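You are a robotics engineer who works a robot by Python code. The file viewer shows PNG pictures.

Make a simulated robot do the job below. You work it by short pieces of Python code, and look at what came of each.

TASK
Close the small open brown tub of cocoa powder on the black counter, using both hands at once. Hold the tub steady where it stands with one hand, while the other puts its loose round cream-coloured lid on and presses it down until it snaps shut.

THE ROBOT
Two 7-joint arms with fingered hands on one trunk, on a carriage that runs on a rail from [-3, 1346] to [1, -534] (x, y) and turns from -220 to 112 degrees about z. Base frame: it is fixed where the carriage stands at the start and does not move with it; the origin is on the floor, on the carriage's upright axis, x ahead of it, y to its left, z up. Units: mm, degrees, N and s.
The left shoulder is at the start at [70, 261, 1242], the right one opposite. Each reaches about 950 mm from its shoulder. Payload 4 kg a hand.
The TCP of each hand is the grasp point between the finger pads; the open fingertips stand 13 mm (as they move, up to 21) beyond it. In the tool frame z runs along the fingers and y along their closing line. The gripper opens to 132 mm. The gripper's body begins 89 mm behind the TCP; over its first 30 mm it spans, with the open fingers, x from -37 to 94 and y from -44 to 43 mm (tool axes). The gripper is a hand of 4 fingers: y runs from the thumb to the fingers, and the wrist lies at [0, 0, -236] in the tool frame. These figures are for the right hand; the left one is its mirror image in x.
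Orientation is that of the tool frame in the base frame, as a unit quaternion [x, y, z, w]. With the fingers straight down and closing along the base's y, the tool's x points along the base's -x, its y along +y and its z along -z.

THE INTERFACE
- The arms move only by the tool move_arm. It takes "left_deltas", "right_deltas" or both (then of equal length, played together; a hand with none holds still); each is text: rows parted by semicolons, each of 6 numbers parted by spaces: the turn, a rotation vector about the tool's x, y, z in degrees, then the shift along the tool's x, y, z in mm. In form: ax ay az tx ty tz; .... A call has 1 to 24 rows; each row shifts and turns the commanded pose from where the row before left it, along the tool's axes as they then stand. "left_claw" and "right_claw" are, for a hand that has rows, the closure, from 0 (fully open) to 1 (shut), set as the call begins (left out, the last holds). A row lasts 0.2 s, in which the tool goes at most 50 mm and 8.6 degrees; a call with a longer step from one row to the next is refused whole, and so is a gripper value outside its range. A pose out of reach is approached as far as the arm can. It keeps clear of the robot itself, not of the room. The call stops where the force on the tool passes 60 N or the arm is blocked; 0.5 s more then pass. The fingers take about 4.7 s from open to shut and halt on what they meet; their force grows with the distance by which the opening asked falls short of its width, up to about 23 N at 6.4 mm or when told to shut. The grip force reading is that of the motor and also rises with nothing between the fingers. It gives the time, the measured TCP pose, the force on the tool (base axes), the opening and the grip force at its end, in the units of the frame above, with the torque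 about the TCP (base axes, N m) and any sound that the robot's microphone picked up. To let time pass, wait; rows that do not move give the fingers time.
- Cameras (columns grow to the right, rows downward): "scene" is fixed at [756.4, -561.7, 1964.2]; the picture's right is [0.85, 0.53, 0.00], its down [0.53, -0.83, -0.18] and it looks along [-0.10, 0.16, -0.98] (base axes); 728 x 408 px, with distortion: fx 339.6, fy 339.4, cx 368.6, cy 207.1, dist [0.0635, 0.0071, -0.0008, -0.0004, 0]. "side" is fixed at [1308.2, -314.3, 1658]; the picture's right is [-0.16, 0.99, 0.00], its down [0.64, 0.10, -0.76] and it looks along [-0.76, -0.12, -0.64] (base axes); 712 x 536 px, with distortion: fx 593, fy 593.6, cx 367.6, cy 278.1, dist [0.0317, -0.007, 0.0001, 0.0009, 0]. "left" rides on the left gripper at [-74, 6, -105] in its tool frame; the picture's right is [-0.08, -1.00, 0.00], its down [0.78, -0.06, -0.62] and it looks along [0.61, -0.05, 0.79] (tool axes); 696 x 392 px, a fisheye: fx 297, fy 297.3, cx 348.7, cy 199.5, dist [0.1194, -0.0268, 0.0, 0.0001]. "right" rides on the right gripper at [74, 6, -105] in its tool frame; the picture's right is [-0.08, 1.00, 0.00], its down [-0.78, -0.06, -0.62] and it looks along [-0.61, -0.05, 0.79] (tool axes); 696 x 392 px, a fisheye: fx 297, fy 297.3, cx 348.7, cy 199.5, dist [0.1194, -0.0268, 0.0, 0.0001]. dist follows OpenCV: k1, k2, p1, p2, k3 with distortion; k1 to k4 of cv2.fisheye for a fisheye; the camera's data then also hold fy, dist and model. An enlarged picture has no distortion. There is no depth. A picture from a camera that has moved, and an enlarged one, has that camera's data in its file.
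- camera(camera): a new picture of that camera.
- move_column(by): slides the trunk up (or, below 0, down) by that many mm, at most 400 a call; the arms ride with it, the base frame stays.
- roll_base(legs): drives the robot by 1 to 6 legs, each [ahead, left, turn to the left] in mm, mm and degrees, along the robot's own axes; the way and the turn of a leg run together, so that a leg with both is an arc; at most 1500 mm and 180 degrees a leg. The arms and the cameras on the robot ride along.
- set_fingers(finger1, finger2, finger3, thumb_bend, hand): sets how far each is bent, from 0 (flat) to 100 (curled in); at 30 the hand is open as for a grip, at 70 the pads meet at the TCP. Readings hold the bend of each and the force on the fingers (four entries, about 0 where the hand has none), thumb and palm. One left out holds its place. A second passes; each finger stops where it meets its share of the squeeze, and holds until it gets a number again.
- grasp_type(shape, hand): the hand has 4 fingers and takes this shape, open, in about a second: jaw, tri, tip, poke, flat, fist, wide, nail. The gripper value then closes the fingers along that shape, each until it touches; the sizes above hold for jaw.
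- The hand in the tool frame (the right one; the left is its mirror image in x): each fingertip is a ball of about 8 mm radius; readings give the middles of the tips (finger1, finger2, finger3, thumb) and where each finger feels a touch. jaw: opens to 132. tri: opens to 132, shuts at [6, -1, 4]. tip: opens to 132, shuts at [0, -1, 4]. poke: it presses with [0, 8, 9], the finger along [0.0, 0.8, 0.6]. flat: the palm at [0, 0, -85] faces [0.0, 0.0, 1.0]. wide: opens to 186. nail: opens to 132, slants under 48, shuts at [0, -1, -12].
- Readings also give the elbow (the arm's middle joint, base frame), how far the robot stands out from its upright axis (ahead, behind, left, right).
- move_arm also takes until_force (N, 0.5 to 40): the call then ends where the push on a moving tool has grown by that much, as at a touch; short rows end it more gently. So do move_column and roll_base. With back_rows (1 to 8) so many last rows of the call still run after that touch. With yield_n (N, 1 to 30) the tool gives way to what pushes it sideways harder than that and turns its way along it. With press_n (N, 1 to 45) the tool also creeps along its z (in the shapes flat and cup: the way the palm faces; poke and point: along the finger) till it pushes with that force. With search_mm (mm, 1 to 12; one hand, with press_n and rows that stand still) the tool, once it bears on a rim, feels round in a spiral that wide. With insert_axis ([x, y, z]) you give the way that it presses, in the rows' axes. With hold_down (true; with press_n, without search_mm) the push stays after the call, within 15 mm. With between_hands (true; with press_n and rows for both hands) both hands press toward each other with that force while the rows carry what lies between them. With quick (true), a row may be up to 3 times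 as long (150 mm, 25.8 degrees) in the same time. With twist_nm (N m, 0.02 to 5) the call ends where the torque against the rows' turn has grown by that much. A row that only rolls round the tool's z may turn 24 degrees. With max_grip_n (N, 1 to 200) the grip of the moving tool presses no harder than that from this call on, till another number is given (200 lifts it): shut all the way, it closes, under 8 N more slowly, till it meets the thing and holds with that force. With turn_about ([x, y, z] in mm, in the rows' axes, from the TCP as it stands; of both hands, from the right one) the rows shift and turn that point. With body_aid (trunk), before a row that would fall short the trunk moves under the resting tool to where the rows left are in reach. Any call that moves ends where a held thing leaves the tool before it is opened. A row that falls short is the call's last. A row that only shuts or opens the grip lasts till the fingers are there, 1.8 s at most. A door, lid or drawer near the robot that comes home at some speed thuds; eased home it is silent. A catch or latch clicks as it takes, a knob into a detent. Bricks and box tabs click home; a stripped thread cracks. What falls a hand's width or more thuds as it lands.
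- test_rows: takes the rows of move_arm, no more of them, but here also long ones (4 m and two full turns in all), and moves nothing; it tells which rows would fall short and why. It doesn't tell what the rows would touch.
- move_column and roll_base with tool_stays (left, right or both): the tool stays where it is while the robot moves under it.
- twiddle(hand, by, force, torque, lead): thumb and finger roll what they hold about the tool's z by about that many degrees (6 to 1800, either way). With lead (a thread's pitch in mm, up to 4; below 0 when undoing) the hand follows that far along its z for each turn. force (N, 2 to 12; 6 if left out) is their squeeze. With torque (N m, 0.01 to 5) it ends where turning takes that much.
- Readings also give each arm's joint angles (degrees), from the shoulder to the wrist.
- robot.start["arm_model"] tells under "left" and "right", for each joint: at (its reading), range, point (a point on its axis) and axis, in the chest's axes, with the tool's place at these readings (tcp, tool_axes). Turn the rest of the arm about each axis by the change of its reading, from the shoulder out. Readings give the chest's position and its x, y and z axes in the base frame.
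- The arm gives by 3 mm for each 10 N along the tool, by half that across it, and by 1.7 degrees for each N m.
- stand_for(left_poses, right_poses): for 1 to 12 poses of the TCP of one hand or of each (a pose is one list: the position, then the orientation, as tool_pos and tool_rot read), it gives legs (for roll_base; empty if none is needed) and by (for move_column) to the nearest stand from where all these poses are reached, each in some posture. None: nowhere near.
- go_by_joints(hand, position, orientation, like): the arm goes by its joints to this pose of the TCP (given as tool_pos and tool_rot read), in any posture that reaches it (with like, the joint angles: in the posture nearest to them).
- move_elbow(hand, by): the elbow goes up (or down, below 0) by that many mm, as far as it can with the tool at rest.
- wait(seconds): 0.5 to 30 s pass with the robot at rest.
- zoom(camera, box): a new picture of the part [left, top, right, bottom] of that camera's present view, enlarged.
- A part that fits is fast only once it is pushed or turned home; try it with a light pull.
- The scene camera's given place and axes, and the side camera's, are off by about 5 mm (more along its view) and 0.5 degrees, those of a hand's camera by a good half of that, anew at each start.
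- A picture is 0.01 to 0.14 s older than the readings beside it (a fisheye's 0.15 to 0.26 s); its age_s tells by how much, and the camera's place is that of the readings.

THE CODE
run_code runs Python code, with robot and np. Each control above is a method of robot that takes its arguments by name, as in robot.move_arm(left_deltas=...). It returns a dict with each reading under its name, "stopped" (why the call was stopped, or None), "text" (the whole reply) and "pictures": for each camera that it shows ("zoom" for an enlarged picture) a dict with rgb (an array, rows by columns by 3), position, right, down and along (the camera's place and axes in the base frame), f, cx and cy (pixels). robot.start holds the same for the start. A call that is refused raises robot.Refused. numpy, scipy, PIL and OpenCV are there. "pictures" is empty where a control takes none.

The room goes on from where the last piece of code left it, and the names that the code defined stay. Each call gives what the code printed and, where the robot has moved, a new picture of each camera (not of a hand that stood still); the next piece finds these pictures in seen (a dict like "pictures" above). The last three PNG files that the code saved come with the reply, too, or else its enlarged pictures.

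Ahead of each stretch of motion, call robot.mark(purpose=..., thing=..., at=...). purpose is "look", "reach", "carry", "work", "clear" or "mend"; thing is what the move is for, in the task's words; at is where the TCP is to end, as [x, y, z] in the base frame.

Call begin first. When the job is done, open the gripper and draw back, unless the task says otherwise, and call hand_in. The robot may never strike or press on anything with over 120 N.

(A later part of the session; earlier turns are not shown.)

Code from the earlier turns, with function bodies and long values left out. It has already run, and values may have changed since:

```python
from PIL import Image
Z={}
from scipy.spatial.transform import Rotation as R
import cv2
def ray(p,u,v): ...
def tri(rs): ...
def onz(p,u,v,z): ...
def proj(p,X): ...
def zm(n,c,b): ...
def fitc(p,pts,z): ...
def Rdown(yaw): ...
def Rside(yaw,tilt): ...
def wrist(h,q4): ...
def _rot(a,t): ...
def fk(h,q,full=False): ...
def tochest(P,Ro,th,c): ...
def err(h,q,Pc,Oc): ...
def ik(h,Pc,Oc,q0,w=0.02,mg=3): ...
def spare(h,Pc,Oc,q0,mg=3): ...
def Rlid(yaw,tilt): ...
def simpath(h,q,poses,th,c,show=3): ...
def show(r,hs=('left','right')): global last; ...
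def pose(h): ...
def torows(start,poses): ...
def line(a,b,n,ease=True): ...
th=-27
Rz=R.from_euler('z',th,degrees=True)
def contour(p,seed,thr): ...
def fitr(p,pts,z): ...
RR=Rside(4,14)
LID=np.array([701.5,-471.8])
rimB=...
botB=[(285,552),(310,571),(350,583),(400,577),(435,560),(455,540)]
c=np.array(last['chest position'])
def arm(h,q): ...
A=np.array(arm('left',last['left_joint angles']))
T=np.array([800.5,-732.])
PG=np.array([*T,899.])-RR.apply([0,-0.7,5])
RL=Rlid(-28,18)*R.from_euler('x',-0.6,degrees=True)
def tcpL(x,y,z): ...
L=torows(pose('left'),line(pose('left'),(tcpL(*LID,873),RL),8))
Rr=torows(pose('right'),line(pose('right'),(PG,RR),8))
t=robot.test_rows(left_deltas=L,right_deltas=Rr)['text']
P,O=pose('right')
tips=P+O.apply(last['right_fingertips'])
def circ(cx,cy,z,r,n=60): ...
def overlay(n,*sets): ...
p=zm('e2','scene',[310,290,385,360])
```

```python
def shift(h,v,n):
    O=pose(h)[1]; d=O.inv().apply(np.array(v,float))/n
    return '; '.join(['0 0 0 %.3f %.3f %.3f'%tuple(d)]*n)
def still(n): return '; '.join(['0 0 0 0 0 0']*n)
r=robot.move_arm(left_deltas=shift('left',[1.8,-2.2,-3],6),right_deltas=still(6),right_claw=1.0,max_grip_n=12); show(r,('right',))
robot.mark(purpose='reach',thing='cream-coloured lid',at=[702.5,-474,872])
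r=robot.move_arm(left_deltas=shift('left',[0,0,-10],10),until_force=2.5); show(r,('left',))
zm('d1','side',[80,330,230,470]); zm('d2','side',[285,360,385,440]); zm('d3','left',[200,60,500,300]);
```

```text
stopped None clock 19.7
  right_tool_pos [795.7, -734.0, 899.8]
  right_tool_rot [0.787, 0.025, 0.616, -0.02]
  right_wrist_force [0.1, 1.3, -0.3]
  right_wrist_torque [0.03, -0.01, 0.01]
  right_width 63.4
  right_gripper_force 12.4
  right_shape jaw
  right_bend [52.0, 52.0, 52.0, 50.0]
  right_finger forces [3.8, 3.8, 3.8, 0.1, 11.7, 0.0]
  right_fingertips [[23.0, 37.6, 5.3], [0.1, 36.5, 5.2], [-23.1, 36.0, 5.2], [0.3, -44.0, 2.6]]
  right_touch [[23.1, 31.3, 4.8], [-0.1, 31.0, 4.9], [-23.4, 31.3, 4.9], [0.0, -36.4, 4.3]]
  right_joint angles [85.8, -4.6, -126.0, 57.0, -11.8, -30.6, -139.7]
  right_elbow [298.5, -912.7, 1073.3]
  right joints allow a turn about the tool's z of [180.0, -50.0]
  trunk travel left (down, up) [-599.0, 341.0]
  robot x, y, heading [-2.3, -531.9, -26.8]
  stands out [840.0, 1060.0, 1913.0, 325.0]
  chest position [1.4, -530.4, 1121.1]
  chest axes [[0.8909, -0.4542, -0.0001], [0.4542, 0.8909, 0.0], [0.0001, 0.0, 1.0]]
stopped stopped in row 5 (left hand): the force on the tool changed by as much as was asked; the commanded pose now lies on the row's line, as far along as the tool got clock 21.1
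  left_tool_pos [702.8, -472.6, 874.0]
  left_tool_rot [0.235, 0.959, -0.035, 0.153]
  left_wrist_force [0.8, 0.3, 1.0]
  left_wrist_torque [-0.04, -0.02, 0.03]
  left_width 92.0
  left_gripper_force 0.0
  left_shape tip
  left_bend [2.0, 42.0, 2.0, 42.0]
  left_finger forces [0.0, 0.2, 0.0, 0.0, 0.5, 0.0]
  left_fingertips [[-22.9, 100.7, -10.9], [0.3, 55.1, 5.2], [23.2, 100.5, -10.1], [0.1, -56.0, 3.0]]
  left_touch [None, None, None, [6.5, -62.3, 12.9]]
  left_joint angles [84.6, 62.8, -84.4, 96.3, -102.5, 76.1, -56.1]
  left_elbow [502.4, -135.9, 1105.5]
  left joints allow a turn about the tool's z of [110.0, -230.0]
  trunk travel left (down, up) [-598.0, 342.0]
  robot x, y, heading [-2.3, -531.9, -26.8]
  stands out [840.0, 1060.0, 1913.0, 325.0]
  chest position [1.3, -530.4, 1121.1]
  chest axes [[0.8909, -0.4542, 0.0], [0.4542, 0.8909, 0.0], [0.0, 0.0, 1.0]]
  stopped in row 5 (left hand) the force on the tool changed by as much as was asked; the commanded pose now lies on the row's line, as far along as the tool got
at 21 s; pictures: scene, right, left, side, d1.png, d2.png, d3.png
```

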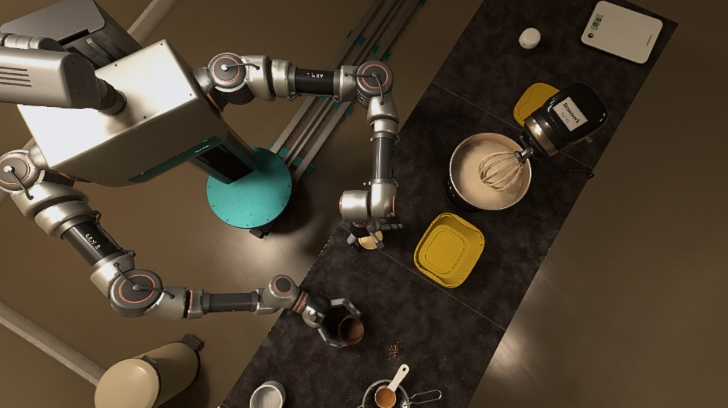

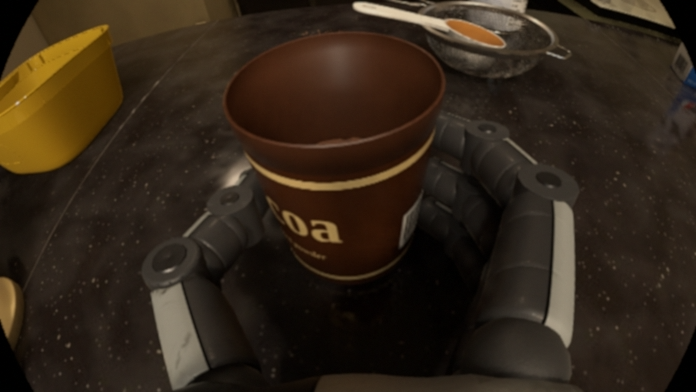

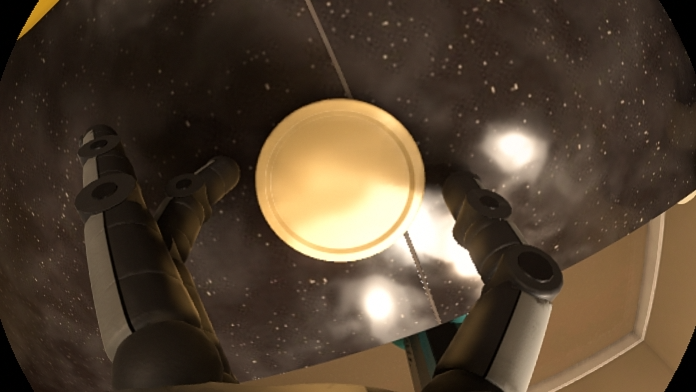

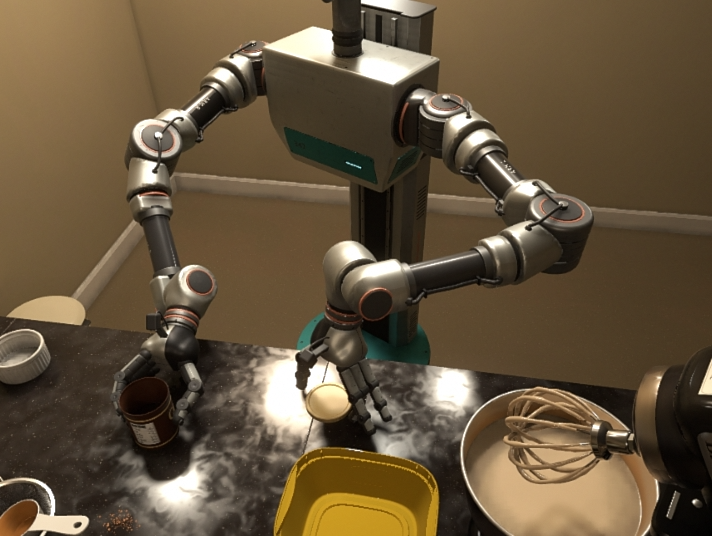

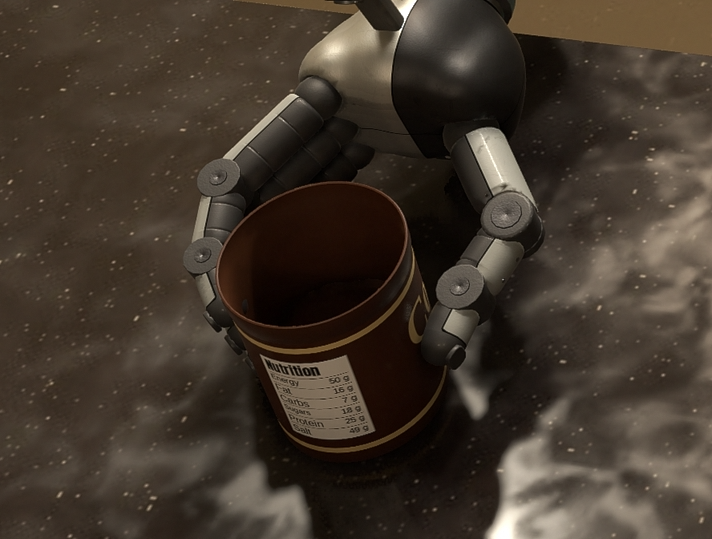

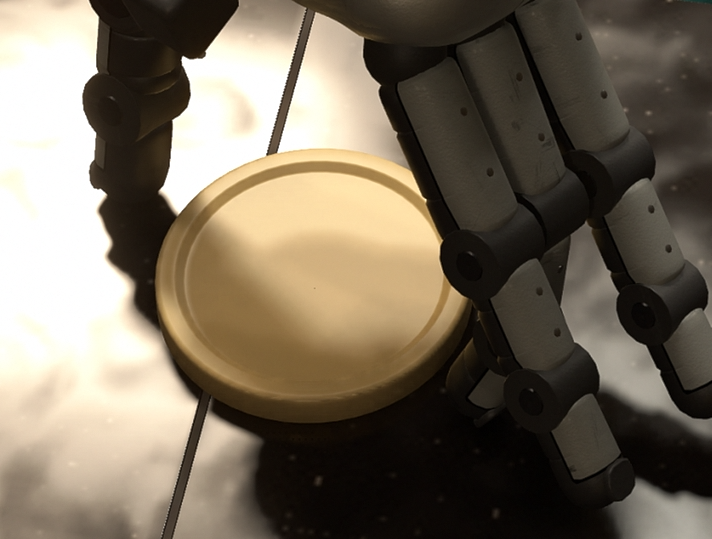

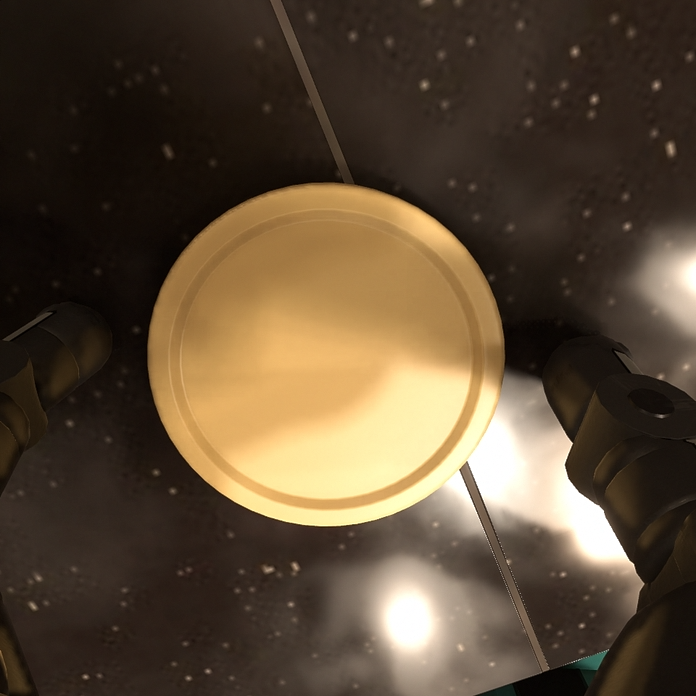

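```python
r=robot.move_arm(left_deltas=still(4),left_claw=1.0,max_grip_n=8,press_n=3); show(r)
zm('d2','side',[285,360,385,440]); zm('d3','left',[200,60,500,300]); zm('d4','right',[0,230,90,380]);
```

```text
stopped None clock 23.2
  left_tool_pos [702.9, -472.5, 874.4]
  left_tool_rot [0.235, 0.959, -0.033, 0.156]
  left_wrist_force [0.7, -0.4, 2.6]
  left_mean force [0.45, -0.23, 3.47]
  left_wrist_torque [-0.04, 0.02, -0.01]
  left_width 71.7
  left_gripper_force 7.6
  left_shape tip
  left_bend [20.0, 50.0, 20.0, 47.0]
  left_finger forces [0.0, 7.9, 0.5, 0.0, 9.0, 0.0]
  left_fingertips [[-22.6, 83.7, 0.9], [0.2, 42.0, 4.6], [21.9, 83.8, 1.5], [0.1, -50.2, 4.3]]
  left_touch [None, [1.5, 36.5, 5.5], [24.8, 83.7, 7.7], [1.7, -43.7, 6.9]]
  left_joint angles [84.7, 62.9, -84.4, 96.6, -103.0, 76.1, -55.8]
  left_elbow [500.0, -136.6, 1105.2]
  right_tool_pos [795.5, -734.0, 899.8]
  right_tool_rot [0.787, 0.025, 0.616, -0.02]
  right_wrist_force [-0.8, -0.3, -0.4]
  right_mean force [-0.38, -0.05, 0.0]
  right_wrist_torque [0.01, -0.01, -0.01]
  right_width 63.4
  right_gripper_force 11.7
  right_shape jaw
  right_bend [52.0, 52.0, 52.0, 50.0]
  right_finger forces [4.0, 3.8, 3.9, 0.0, 11.6, 0.0]
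  right_fingertips [[23.0, 37.6, 5.3], [0.1, 36.5, 5.2], [-23.1, 36.0, 5.2], [0.3, -44.0, 2.6]]
  right_touch [[23.7, 31.4, 4.8], [0.3, 31.3, 5.0], [-22.5, 30.7, 5.6], [0.5, -36.8, 3.8]]
  right_joint angles [85.8, -4.7, -126.0, 57.0, -11.8, -30.6, -139.7]
  right_elbow [298.5, -912.7, 1073.3]
  left joints allow a turn about the tool's z of [110.0, -230.0]
  trunk travel left (down, up) [-598.0, 342.0]
  robot x, y, heading [-2.3, -531.9, -26.8]
  stands out [840.0, 1060.0, 1913.0, 325.0]
  chest position [1.2, -530.5, 1121.1]
  chest axes [[0.8909, -0.4542, 0.0001], [0.4542, 0.8909, 0.0002], [-0.0002, -0.0001, 1.0]]
at 23 s; pictures: scene, left, side, d2.png, d3.png, d4.png
```

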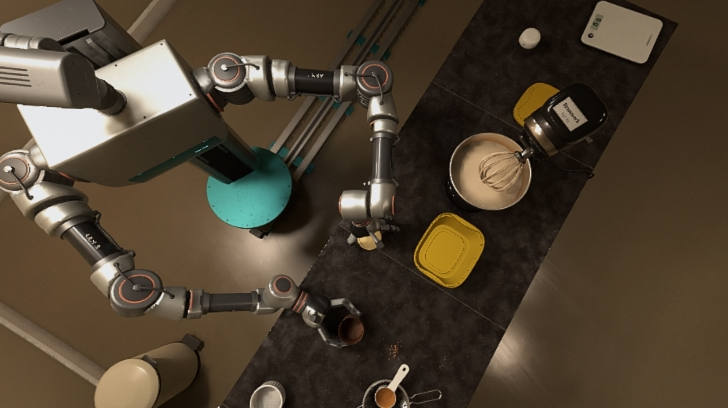

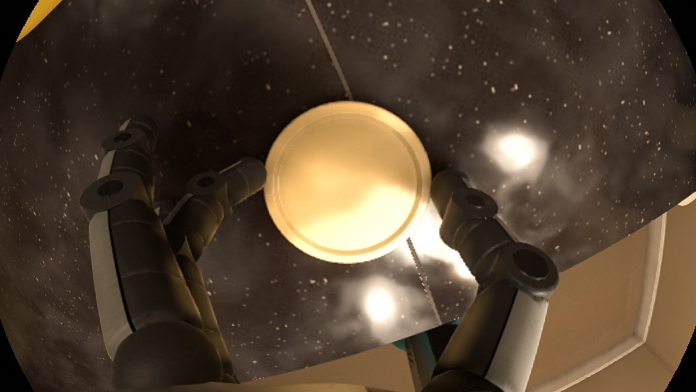

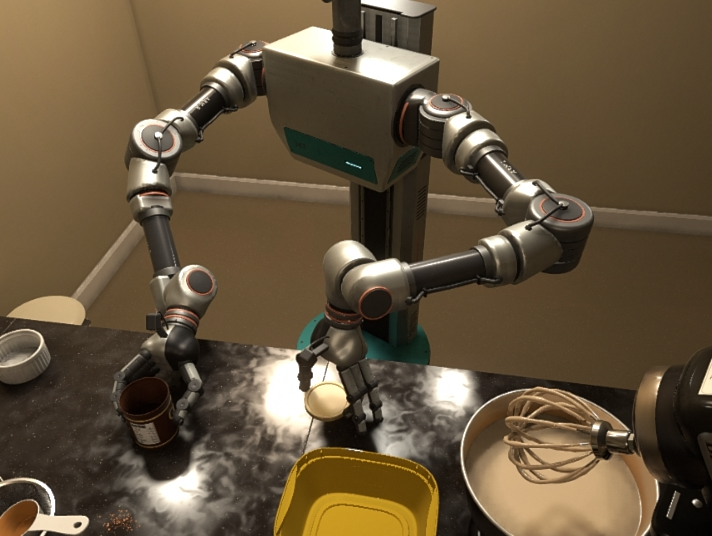

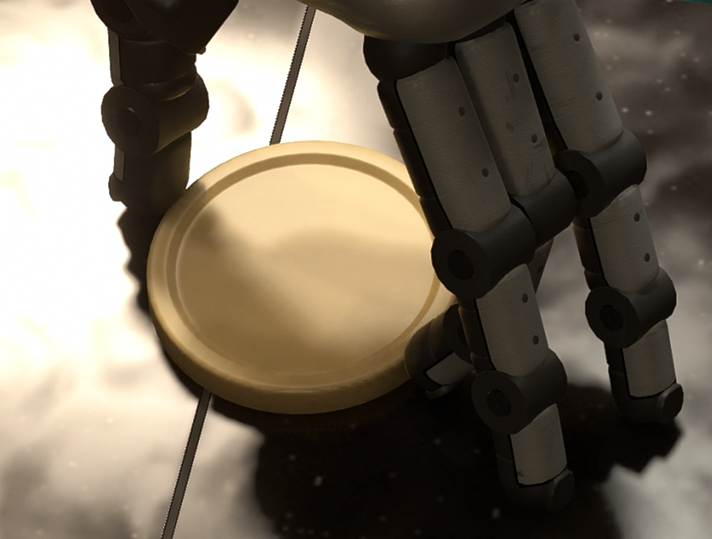

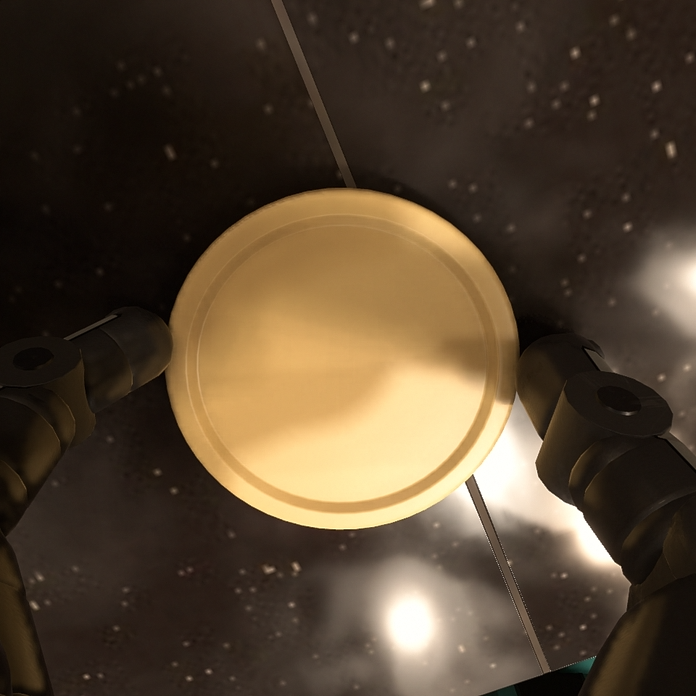

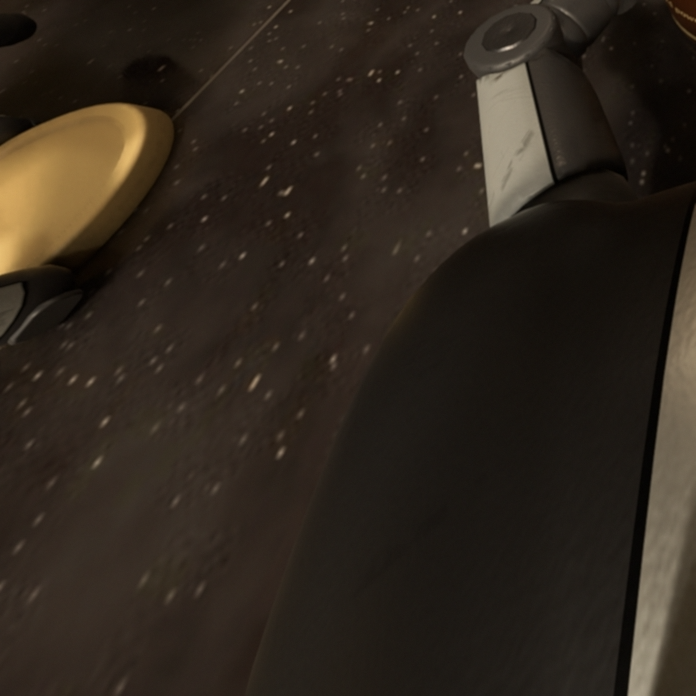

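```python
RLg=pose('left')[1]; Pg0=pose('left')[0]; Z['grasp']=Z['d3']
robot.mark(purpose='carry',thing='cream-coloured lid',at=[802,-726,962])
P0=pose('left')
r=robot.move_arm(left_deltas=torows(P0,[(P0[0]+[0,0,z],P0[1]) for z in (4,11,20,32)])); show(r,('left',))
zm('d2','side',[280,340,390,440]); zm('d3','left',[200,60,500,300]);
```

```text
stopped stopped in row 4 (left hand): the held thing left the tool; the commanded pose is now the measured one clock 24.4
  left_tool_pos [702.5, -472.7, 905.5]
  left_tool_rot [0.236, 0.958, -0.033, 0.157]
  left_wrist_force [0.6, 0.1, -0.4]
  left_wrist_torque [0.04, 0.0, 0.02]
  left_width 61.7
  left_gripper_force 0.1
  left_shape tip
  left_bend [10.0, 58.0, 11.0, 45.0]
  left_finger forces [0.0, 0.0, 0.0, 0.0, 0.1, 0.0]
  left_fingertips [[-23.1, 93.4, -4.6], [0.2, 28.0, 4.6], [23.0, 94.3, -6.3], [-0.2, -48.5, 4.8]]
  left_joint angles [87.1, 62.9, -82.8, 96.7, -101.4, 79.7, -56.4]
  left_elbow [502.1, -134.4, 1115.2]
  left joints allow a turn about the tool's z of [110.0, -230.0]
  trunk travel left (down, up) [-598.0, 342.0]
  robot x, y, heading [-2.3, -531.9, -26.8]
  stands out [840.0, 1060.0, 1913.0, 325.0]
  chest position [1.3, -530.4, 1121.1]
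  chest axes [[0.8909, -0.4542, 0.0], [0.4542, 0.8909, 0.0], [0.0, 0.0, 1.0]]
  stopped in row 4 (left hand) the held thing left the tool; the commanded pose is now the measured one
at 25 s; pictures: scene, left, side, d2.png, d3.png
```

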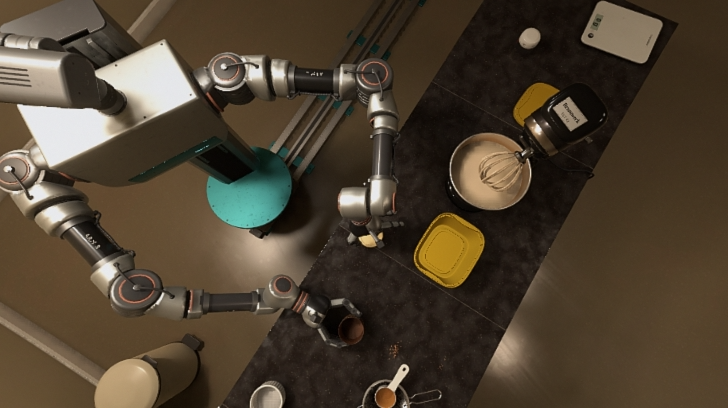

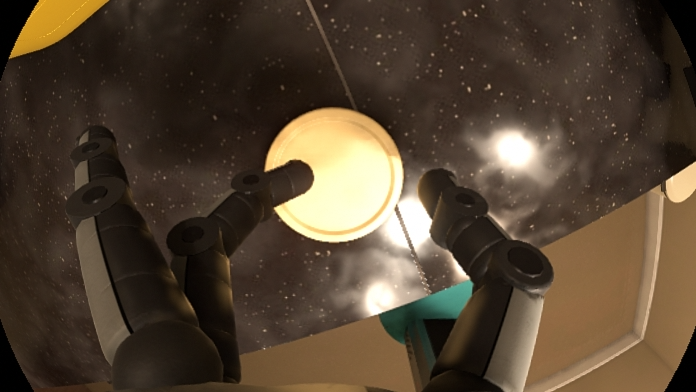

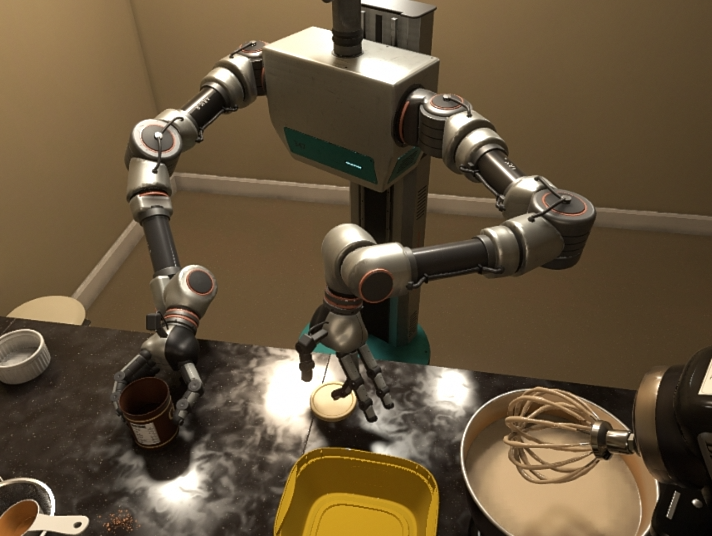

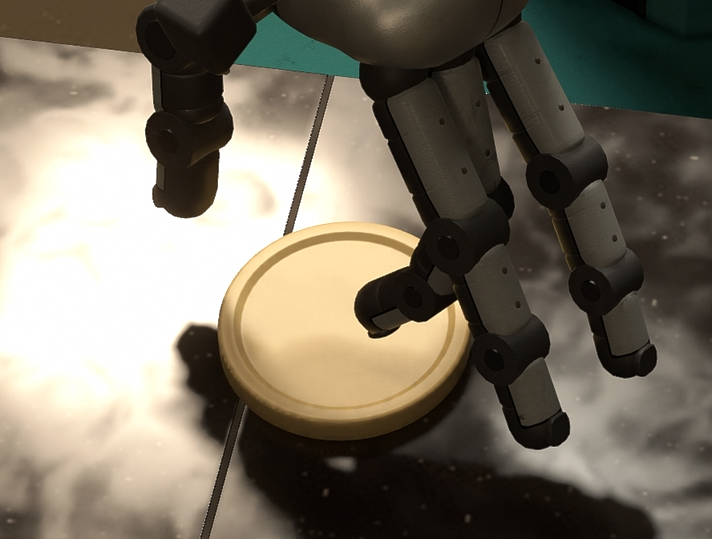

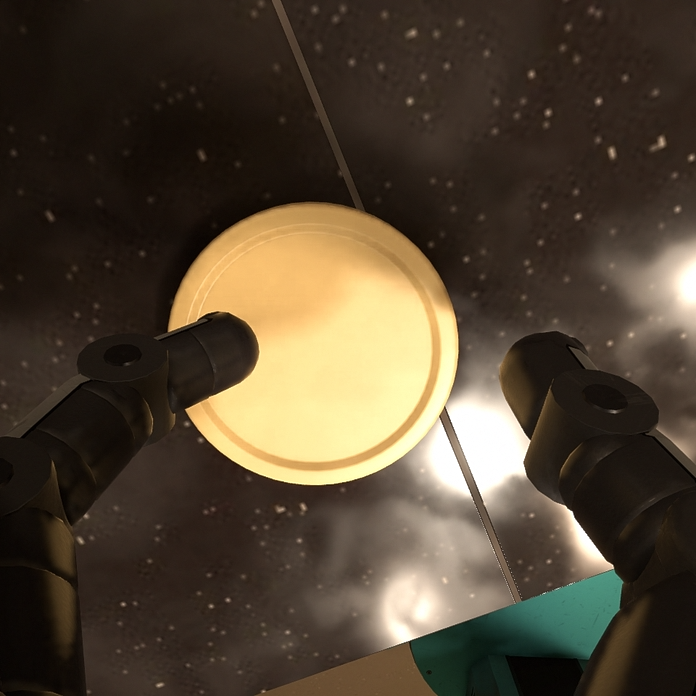

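```python
ct=contour(Z['d3'],(330,260),60); print('now',fitr(Z['d3'],ct[::4],868))
ct=contour(Z['grasp'],(330,260),40); print('at grasp',fitr(Z['grasp'],ct[::4],868), Pg0+RLg.apply([1.5,-3.8,6]))
PR,OR=pose('right'); qR=np.array(last['right_joint angles']); qL=np.array(last['left_joint angles'])
T2=(PR+OR.apply([0,-2.7,4.5]))[:2]; print(T2)
for t in (-27,-32,-34,-36,-37):
    for H in (1080,1121):
        cc=np.array([1.3,-530.4,H])
        o=[]
        for tl in (0,3,6,10):
            O=Rlid(-30,tl); o.append(spare('left',*tochest(np.array([*T2,970])-O.apply([0,-3,4.5]),O,t,cc),qL)[0])
        print(t,H,'L',o,'R',spare('right',*tochest(PR,OR,t,cc),qR,mg=2))
for tl in (4,6,8,10,12):
    O=Rlid(-30,tl); print(tl,robot.test_rows(left_deltas=torows(pose('left'),[(np.array([740,-600,975.]),O),(np.array([*T2,970])-O.apply([0,-3,4.5]),O)]))['text'][:260])
```

```text
now (array([ 698.9, -462.9,   38.9]), np.float64(0.1))
at grasp (array([ 698.3, -471.8,   39.4]), np.float64(0.13)) [ 701.58890967 -476.03113559  868.19499206]
[ 799.77810713 -731.01312816]
-27 1080 L [-42, -29, -16, 1] R (72, [76.0, -21.0, -111.0, 15.0, -12.0, -7.0, -154.0], True)
-27 1121 L [-35, -22, -10, 7] R (61, [71.0, -21.0, -90.0, 10.0, -61.0, -3.0, -129.0], False)
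-32 1080 L [-18, -6, 7, 24] R (43, [77.0, -21.0, -111.0, 26.0, -8.0, -12.0, -159.0], True)
-32 1121 L [-12, 1, 13, 30] R (34, [73.0, -21.0, -110.0, 22.0, -28.0, -10.0, -143.0], True)
-34 1080 L [-9, 3, 16, 33] R (31, [77.0, -21.0, -109.0, 30.0, -7.0, -14.0, -162.0], True)
-34 1121 L [-3, 10, 22, 39] R (22, [73.0, -21.0, -109.0, 26.0, -24.0, -12.0, -149.0], True)
-36 1080 L [0, 12, 25, 42] R (18, [77.0, -21.0, -107.0, 33.0, -7.0, -16.0, -165.0], True)
-36 1121 L [6, 19, 31, 48] R (9, [72.0, -21.0, -107.0, 30.0, -21.0, -14.0, -154.0], True)
-37 1080 L [4, 17, 29, 47] R (11, [76.0, -21.0, -107.0, 35.0, -7.0, -17.0, -166.0], True)
-37 1121 L [11, 23, 36, 53] R (3, [72.0, -21.0, -107.0, 32.0, -20.0, -15.0, -156.0], True)
4 left hand would fall short: row 2 (row 2: joint 4 at its end (1 is at the shoulder); short by 22.0 mm and 0.0 degrees; no clear posture reaches the last pose from here; it does with the tool turned by [-7.0, -13.0, 0.0] degrees about the base axes; with body_a
6 left hand would fall short: row 2 (row 2: joint 4 at its end (1 is at the shoulder); short by 12.0 mm and 0.0 degrees; another posture of the arm reaches the last pose; with body_aid the robot looks for a place from which the rows are in reach)
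left fingertips
8 every row is in reach
left fingertips at the last pose, as now bent (base frame): [[870.0, -651.0, 988.0], [803.0, -725.0, 968.0], [831.0, -627.0, 982.0], [791.0, -746.0, 969.0]]
10 every row is in reach
left fingertips at the last pose, as now bent (base frame): [[869.0, -650.0, 989.0], [803.0, -725.0, 968.0], [831.0, -627.0, 981.0], [791.0, -746.0, 969.0]]
12 every row is in reach
left fingertips at the last pose, as now bent (base frame): [[869.0, -650.0, 990.0], [804.0, -725.0, 968.0], [830.0, -627.0, 980.0], [791.0, -746.0, 969.0]]
at 27 s; pictures: scene, left, side
```

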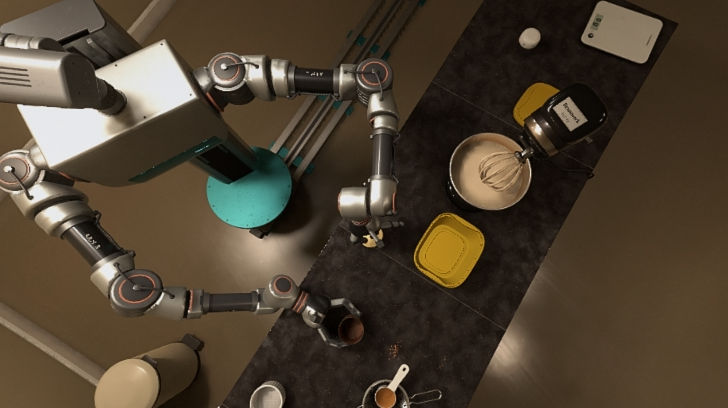

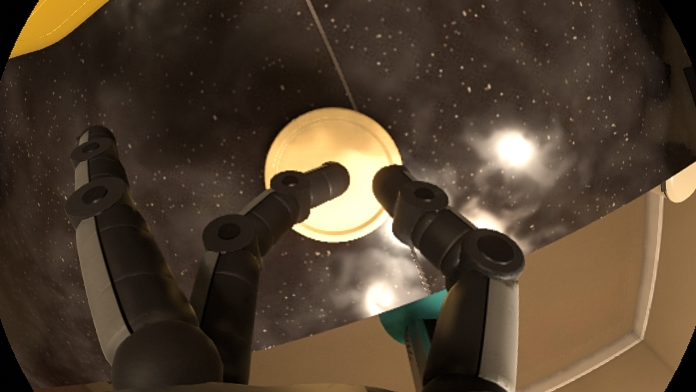

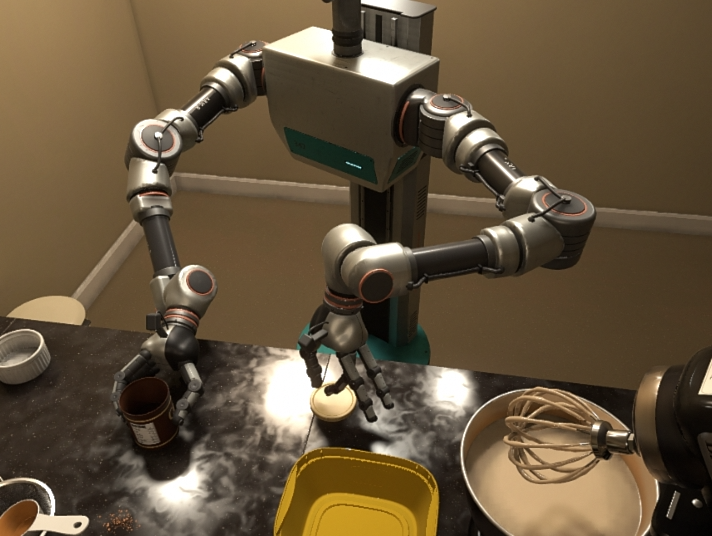

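```python
LID=np.array([698.9,-462.9])+[0.0,-4.2]
RL=Rlid(-30,1)*R.from_euler('x',-0.3,degrees=True)
def tcpL(x,y,z): return np.array([x,y,z],float)-RL.apply([0,-0.5,4.5])
robot.mark(purpose='mend',thing='cream-coloured lid',at=tcpL(*LID,868).round(1).tolist())
r=robot.roll_base(legs=[[0,0,-7.4]],tool_stays='both'); show(r)
if r['stopped'] is None:
    P0=pose('left')
    r=robot.move_arm(left_deltas=torows(P0,line(P0,(tcpL(*LID,886),RL),12)),left_claw=0.28); show(r,('left',))
zm('d1','side',[80,330,230,470]);zm('d2','side',[280,340,390,440]); zm('d3','left',[200,60,500,300]);
```

```text
stopped None clock 28.7
  left_tool_pos [702.5, -471.8, 904.1]
  left_tool_rot [0.236, 0.959, -0.03, 0.155]
  left_wrist_force [-1.2, 0.6, -0.3]
  left_wrist_torque [0.0, -0.05, 0.02]
  left_width 0.0
  left_gripper_force 3.5
  left_shape tip
  left_bend [13.0, 71.0, 13.0, 70.0]
  left_finger forces [0.1, 0.0, 0.0, 0.0, 0.0, 0.1]
  left_fingertips [[-23.2, 90.4, -2.6], [-0.4, 5.2, 5.0], [22.2, 91.4, -3.8], [0.2, -8.7, 4.1]]
  left_joint angles [85.8, 75.3, -81.7, 103.0, -101.1, 79.8, -55.2]
  left_elbow [507.9, -132.9, 1114.5]
  right_tool_pos [795.8, -733.5, 899.8]
  right_tool_rot [0.788, 0.025, 0.615, -0.02]
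  right_wrist_force [0.0, 0.5, -0.5]
  right_wrist_torque [-0.02, -0.01, 0.0]
  right_width 63.4
  right_gripper_force 11.2
  right_shape jaw
  right_bend [52.0, 52.0, 52.0, 50.0]
  right_finger forces [3.9, 3.8, 3.9, 0.0, 11.7, 0.1]
  right_fingertips [[23.0, 37.6, 5.3], [0.1, 36.5, 5.2], [-23.1, 36.0, 5.2], [0.3, -44.0, 2.6]]
  right_touch [[23.3, 33.1, 5.0], [-0.7, 30.9, 4.8], [-22.8, 31.0, 5.1], [0.1, -36.9, 4.1]]
  right_joint angles [81.7, -16.5, -124.9, 41.6, -14.9, -21.1, -138.6]
  right_elbow [267.4, -873.8, 1049.9]
  trunk travel left (down, up) [-598.0, 342.0]
  robot x, y, heading [2.5, -530.7, -34.4]
  stands out [813.0, 1282.0, 1790.0, 332.0]
  chest position [1.4, -530.4, 1121.1]
  chest axes [[0.8255, -0.5644, 0.0], [0.5644, 0.8255, 0.0], [0.0, 0.0, 1.0]]
stopped None clock 31.5
  left_tool_pos [698.4, -465.8, 891.4]
  left_tool_rot [0.259, 0.966, 0.0, 0.011]
  left_wrist_force [0.6, -0.4, -0.2]
  left_wrist_torque [0.01, -0.01, 0.0]
  left_width 92.9
  left_gripper_force 0.0
  left_shape tip
  left_bend [1.0, 41.0, 1.0, 42.0]
  left_finger forces [0.0, 0.0, 0.0, 0.1, 0.0, 0.0]
  left_fingertips [[-23.2, 102.8, -11.7], [-0.1, 56.0, 5.4], [23.0, 102.1, -13.1], [-0.2, -57.0, 3.8]]
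  left_joint angles [85.5, 67.9, -82.8, 89.1, -92.6, 92.1, -64.6]
  left_elbow [533.7, -176.5, 1111.3]
  left joints allow a turn about the tool's z of [100.0, -230.0]
  trunk travel left (down, up) [-598.0, 342.0]
  robot x, y, heading [2.5, -530.7, -34.4]
  stands out [813.0, 1282.0, 1790.0, 332.0]
  chest position [1.3, -530.4, 1121.1]
  chest axes [[0.8255, -0.5645, 0.0], [0.5645, 0.8255, 0.0], [0.0, 0.0, 1.0]]
at 32 s; pictures: scene, left, side, d1.png, d2.png, d3.png
```

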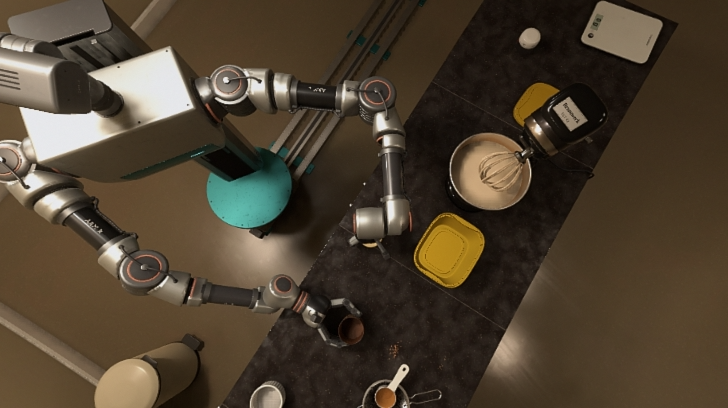

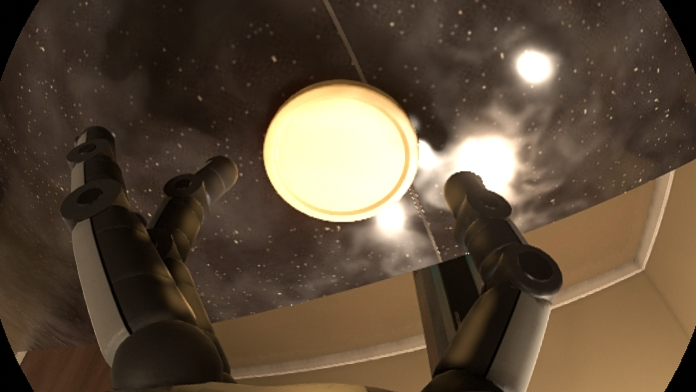

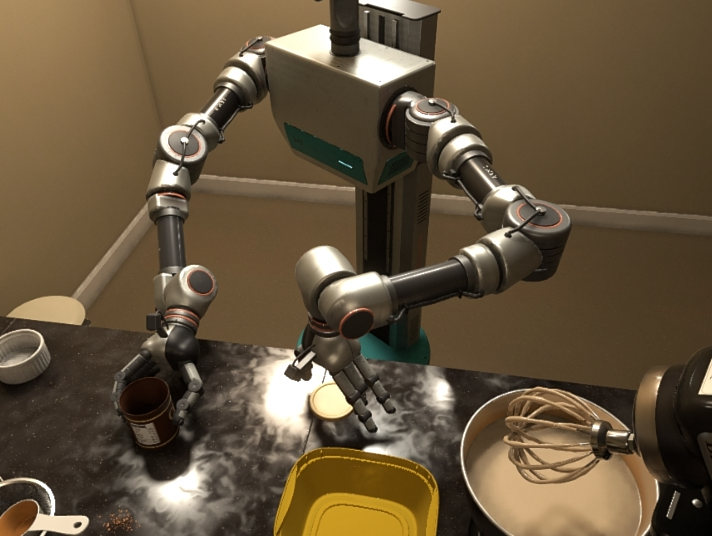

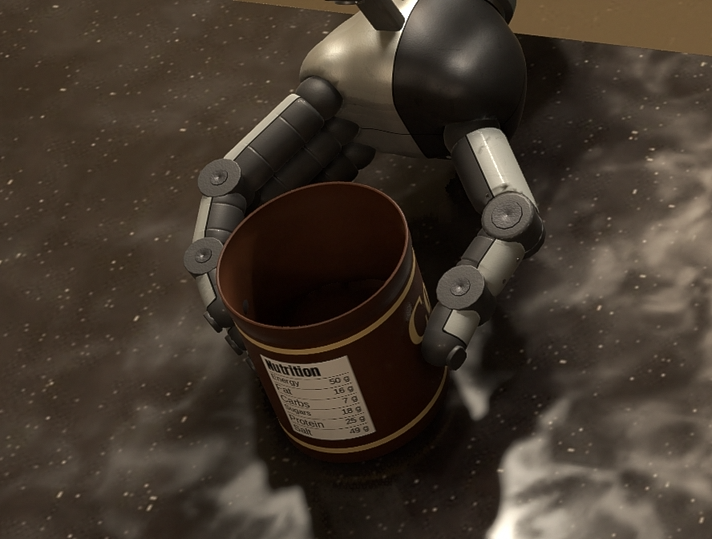

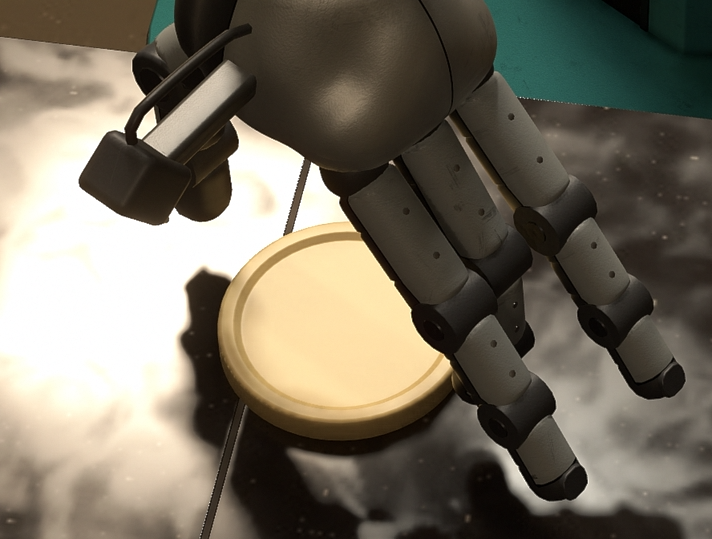

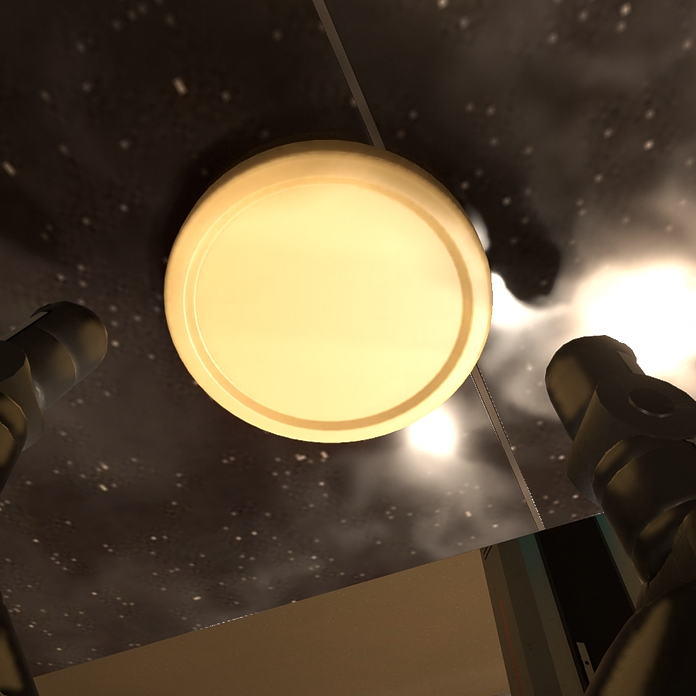

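```python
th=-34.36; Rz=R.from_euler('z',th,degrees=True)
off=np.array([0.5,-3.6,6])-RLg.inv().apply(np.array([698.3,-471.8,868])-Pg0); off[2]=0; print('cam offset in tool',off)
ct=contour(Z['d3'],(330,170),60); ct=ct[ct[:,1]>290]; f=fitr(Z['d3'],ct[::3],868); print(f)
P,O=pose('left'); lidw=np.array([*f[0][:2],868])+O.apply(off); print(lidw,O.inv().apply(lidw-P),O.as_matrix().round(3))
for tl in (0,1,2,3):
    Ot=Rlid(-30,tl); print(tl,robot.test_rows(left_deltas=torows(pose('left'),[(np.array([740,-600,975.]),Ot),(np.array([*T2,968])-Ot.apply([0,-3,4.5]),Ot),(np.array([*T2,950])-Ot.apply([0,-3,4.5]),Ot)]))['text'][:200])
```

```text
cam offset in tool [-5.69001151 -2.03702345  0.        ]
(array([ 699. , -463.2,   39. ]), np.float64(0.1))
[ 702.90658758 -467.81002465  868.10927804] [-4.41173593  0.38112006 23.39227637] [[-0.866  0.5    0.021]
 [ 0.5    0.866 -0.006]
 [-0.021  0.006 -1.   ]]
0 every row is in reach
left fingertips at the last pose, as now bent (base frame): [[872.0, -653.0, 966.0], [829.0, -681.0, 949.0], [832.0, -630.0, 966.0], [773.0, -779.0, 950.0]]
1 every row is in reach
left fingertips at the last pose, as now bent (base frame): [[872.0, -653.0, 966.0], [829.0, -681.0, 949.0], [832.0, -629.0, 965.0], [773.0, -779.0, 950.0]]
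2 every row is in reach
left fingertips at the last pose, as now bent (base frame): [[872.0, -652.0, 966.0], [829.0, -681.0, 949.0], [832.0, -629.0, 965.0], [773.0, -779.0, 950.0]]
3 every row is in reach
left fingertips at the last pose, as now bent (base frame): [[872.0, -652.0, 967.0], [829.0, -681.0, 949.0], [832.0, -629.0, 965.0], [773.0, -779.0, 950.0]]
at 32 s; pictures: scene, side
```

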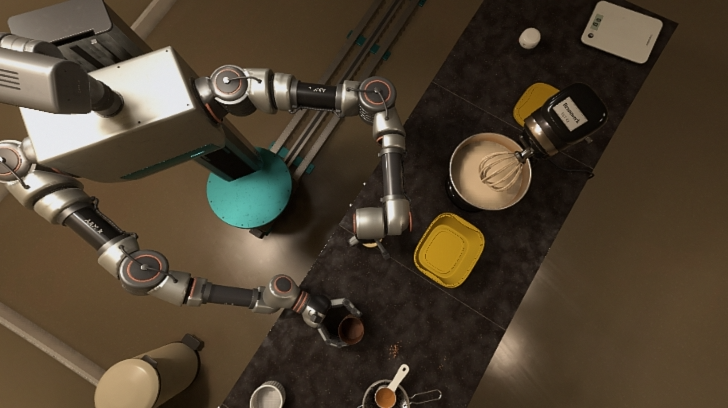

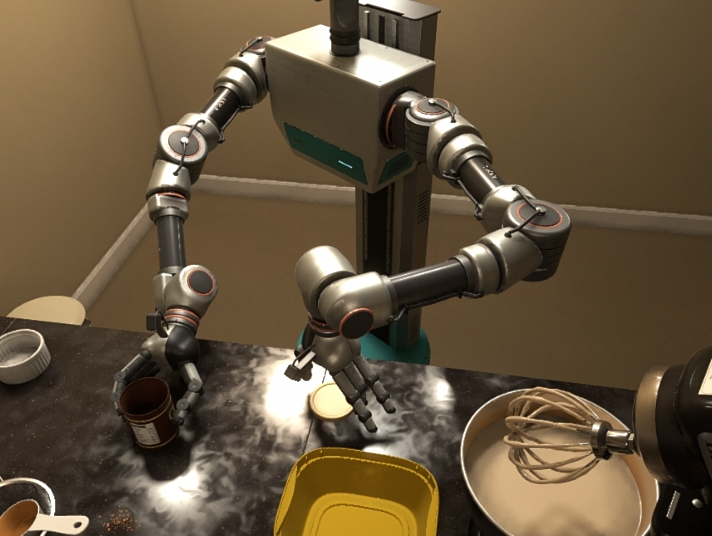

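```python
P,O=pose('left'); tips=P+O.apply(last['left_fingertips']); print(proj(Z['d3'],tips), Z['d3']['f'])
print(O.inv().apply(Z['d3']['position']-P), RLg.inv().apply(Z['grasp']['position']-Pg0))
print(proj(Z['grasp'],Pg0+RLg.apply([[0.2,42,4.6],[0.1,-50.2,4.3]])),proj(Z['grasp'],[698.3,-471.8,868]))
print('side: start',onz(Z['b'],346,272,868),'now',onz(Z['d2'],346,320,868))
Z['t']=dict(Z['d3']); overlay('t',circ(699,-463.2,868,39),tips)
Z['t2']=dict(Z['d2']); overlay('t2',circ(*onz(Z['d2'],346,320,868),39),tips)
```

```text
[[-281.44789575  260.76849544]
 [  74.22738018  341.06203441]
 [-161.14108046  468.75636859]
 [ 597.7791542   378.15682536]] 614.1
[ -75.38327739    4.51942944 -104.29801651] [ -73.90215969    4.17589478 -105.67952828]
[[140.65306208 340.22966316]
 [566.12738263 367.72748754]] [[342.81439754 375.41063227]]
side: start [ 702.65604908 -475.29925279  868.        ] now [ 699.57436549 -468.36443536  868.        ]
at 32 s; pictures: t.png, t2.png
```

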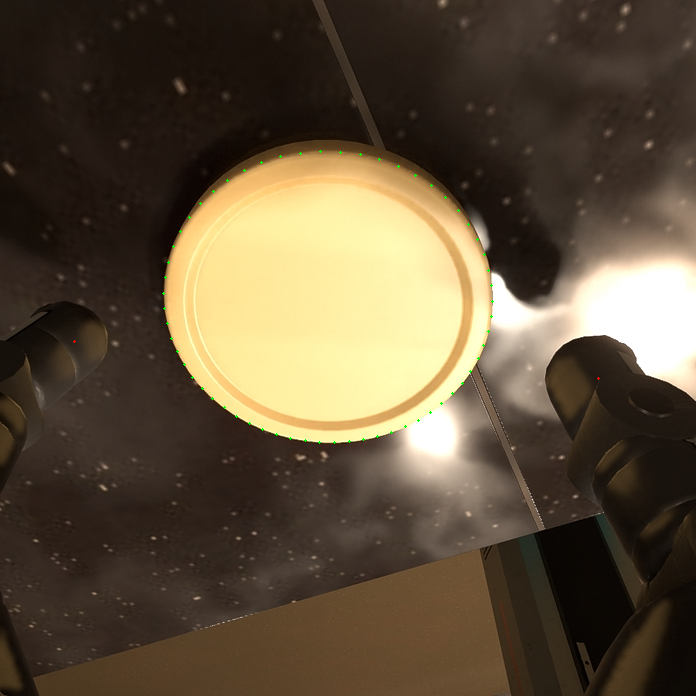

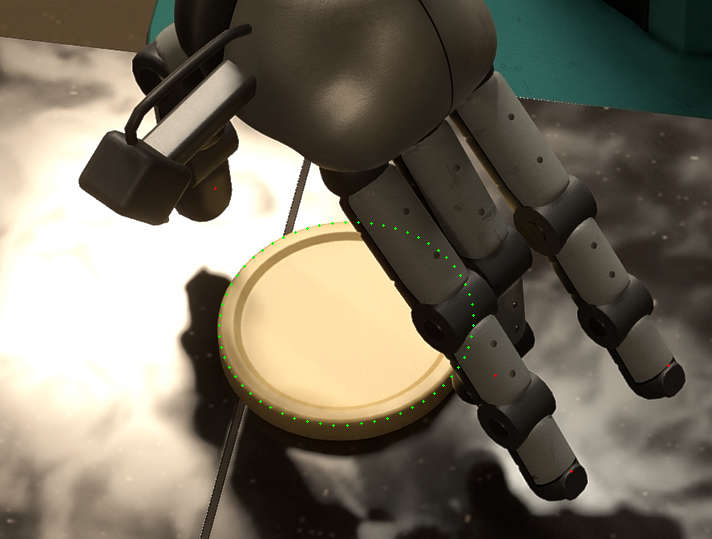

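```python
r=robot.move_arm(left_deltas=shift('left',[-0.2,1.2,-13],3)+'; '+shift('left',[0,0,-9],8),left_claw=0.32,until_force=2.5); show(r,('left',))
if r['stopped']:
    r=robot.move_arm(left_deltas=still(6),left_claw=1.0,max_grip_n=5,press_n=6); show(r,('left',))
zm('d2','side',[280,340,390,440]); zm('d3','left',[200,60,500,300]); zm('d4','right',[0,270,60,370]);
```

```text
stopped stopped in row 9 (left hand): the force on the tool changed by as much as was asked; the commanded pose now lies on the row's line, as far along as the tool got clock 33.8
  left_tool_pos [698.5, -466.5, 873.5]
  left_tool_rot [0.258, 0.966, 0.0, 0.012]
  left_wrist_force [0.2, 0.3, 0.2]
  left_wrist_torque [0.0, -0.02, 0.02]
  left_width 90.8
  left_gripper_force 0.0
  left_shape tip
  left_bend [1.0, 43.0, 1.0, 43.0]
  left_finger forces [0.0, 0.0, 0.0, 0.0, 0.0, 0.0]
  left_fingertips [[-23.2, 102.8, -11.7], [-1.0, 53.5, 6.3], [23.0, 102.1, -13.1], [-0.1, -54.5, 3.8]]
  left_joint angles [83.9, 68.0, -83.2, 89.2, -93.2, 90.1, -64.6]
  left_elbow [530.9, -176.0, 1107.2]
  left joints allow a turn about the tool's z of [100.0, -230.0]
  trunk travel left (down, up) [-598.0, 342.0]
  robot x, y, heading [2.5, -530.7, -34.4]
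  stands out [813.0, 1282.0, 1790.0, 332.0]
  chest position [1.3, -530.4, 1121.1]
  chest axes [[0.8255, -0.5645, 0.0], [0.5645, 0.8255, 0.0], [0.0, 0.0, 1.0]]
  stopped in row 9 (left hand) the force on the tool changed by as much as was asked; the commanded pose now lies on the row's line, as far along as the tool got
stopped None clock 36.3
  left_tool_pos [698.7, -465.7, 874.0]
  left_tool_rot [0.258, 0.966, 0.001, 0.012]
  left_wrist_force [0.8, 0.6, 5.7]
  left_mean force [0.41, 0.77, 5.72]
  left_wrist_torque [0.08, -0.06, 0.01]
  left_width 73.8
  left_gripper_force 4.9
  left_shape tip
  left_bend [22.0, 48.0, 20.0, 47.0]
  left_finger forces [0.0, 7.8, 0.1, 0.0, 5.0, 0.0]
  left_fingertips [[-22.3, 82.0, 2.5], [-0.4, 44.5, 4.9], [22.7, 85.0, 0.5], [0.5, -48.6, 2.3]]
  left_touch [None, [2.1, 41.4, 9.5], None, [0.8, -44.8, 6.8]]
  left_joint angles [83.8, 68.0, -83.2, 89.1, -93.3, 90.0, -64.6]
  left_elbow [530.9, -176.0, 1107.2]
  left joints allow a turn about the tool's z of [100.0, -230.0]
  trunk travel left (down, up) [-598.0, 342.0]
  robot x, y, heading [2.5, -530.7, -34.4]
  stands out [813.0, 1282.0, 1790.0, 333.0]
  chest position [0.8, -530.4, 1121.1]
  chest axes [[0.8255, -0.5645, 0.0004], [0.5645, 0.8255, 0.0003], [-0.0005, 0.0, 1.0]]
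at 36 s; pictures: scene, left, side, d2.png, d3.png, d4.png
```

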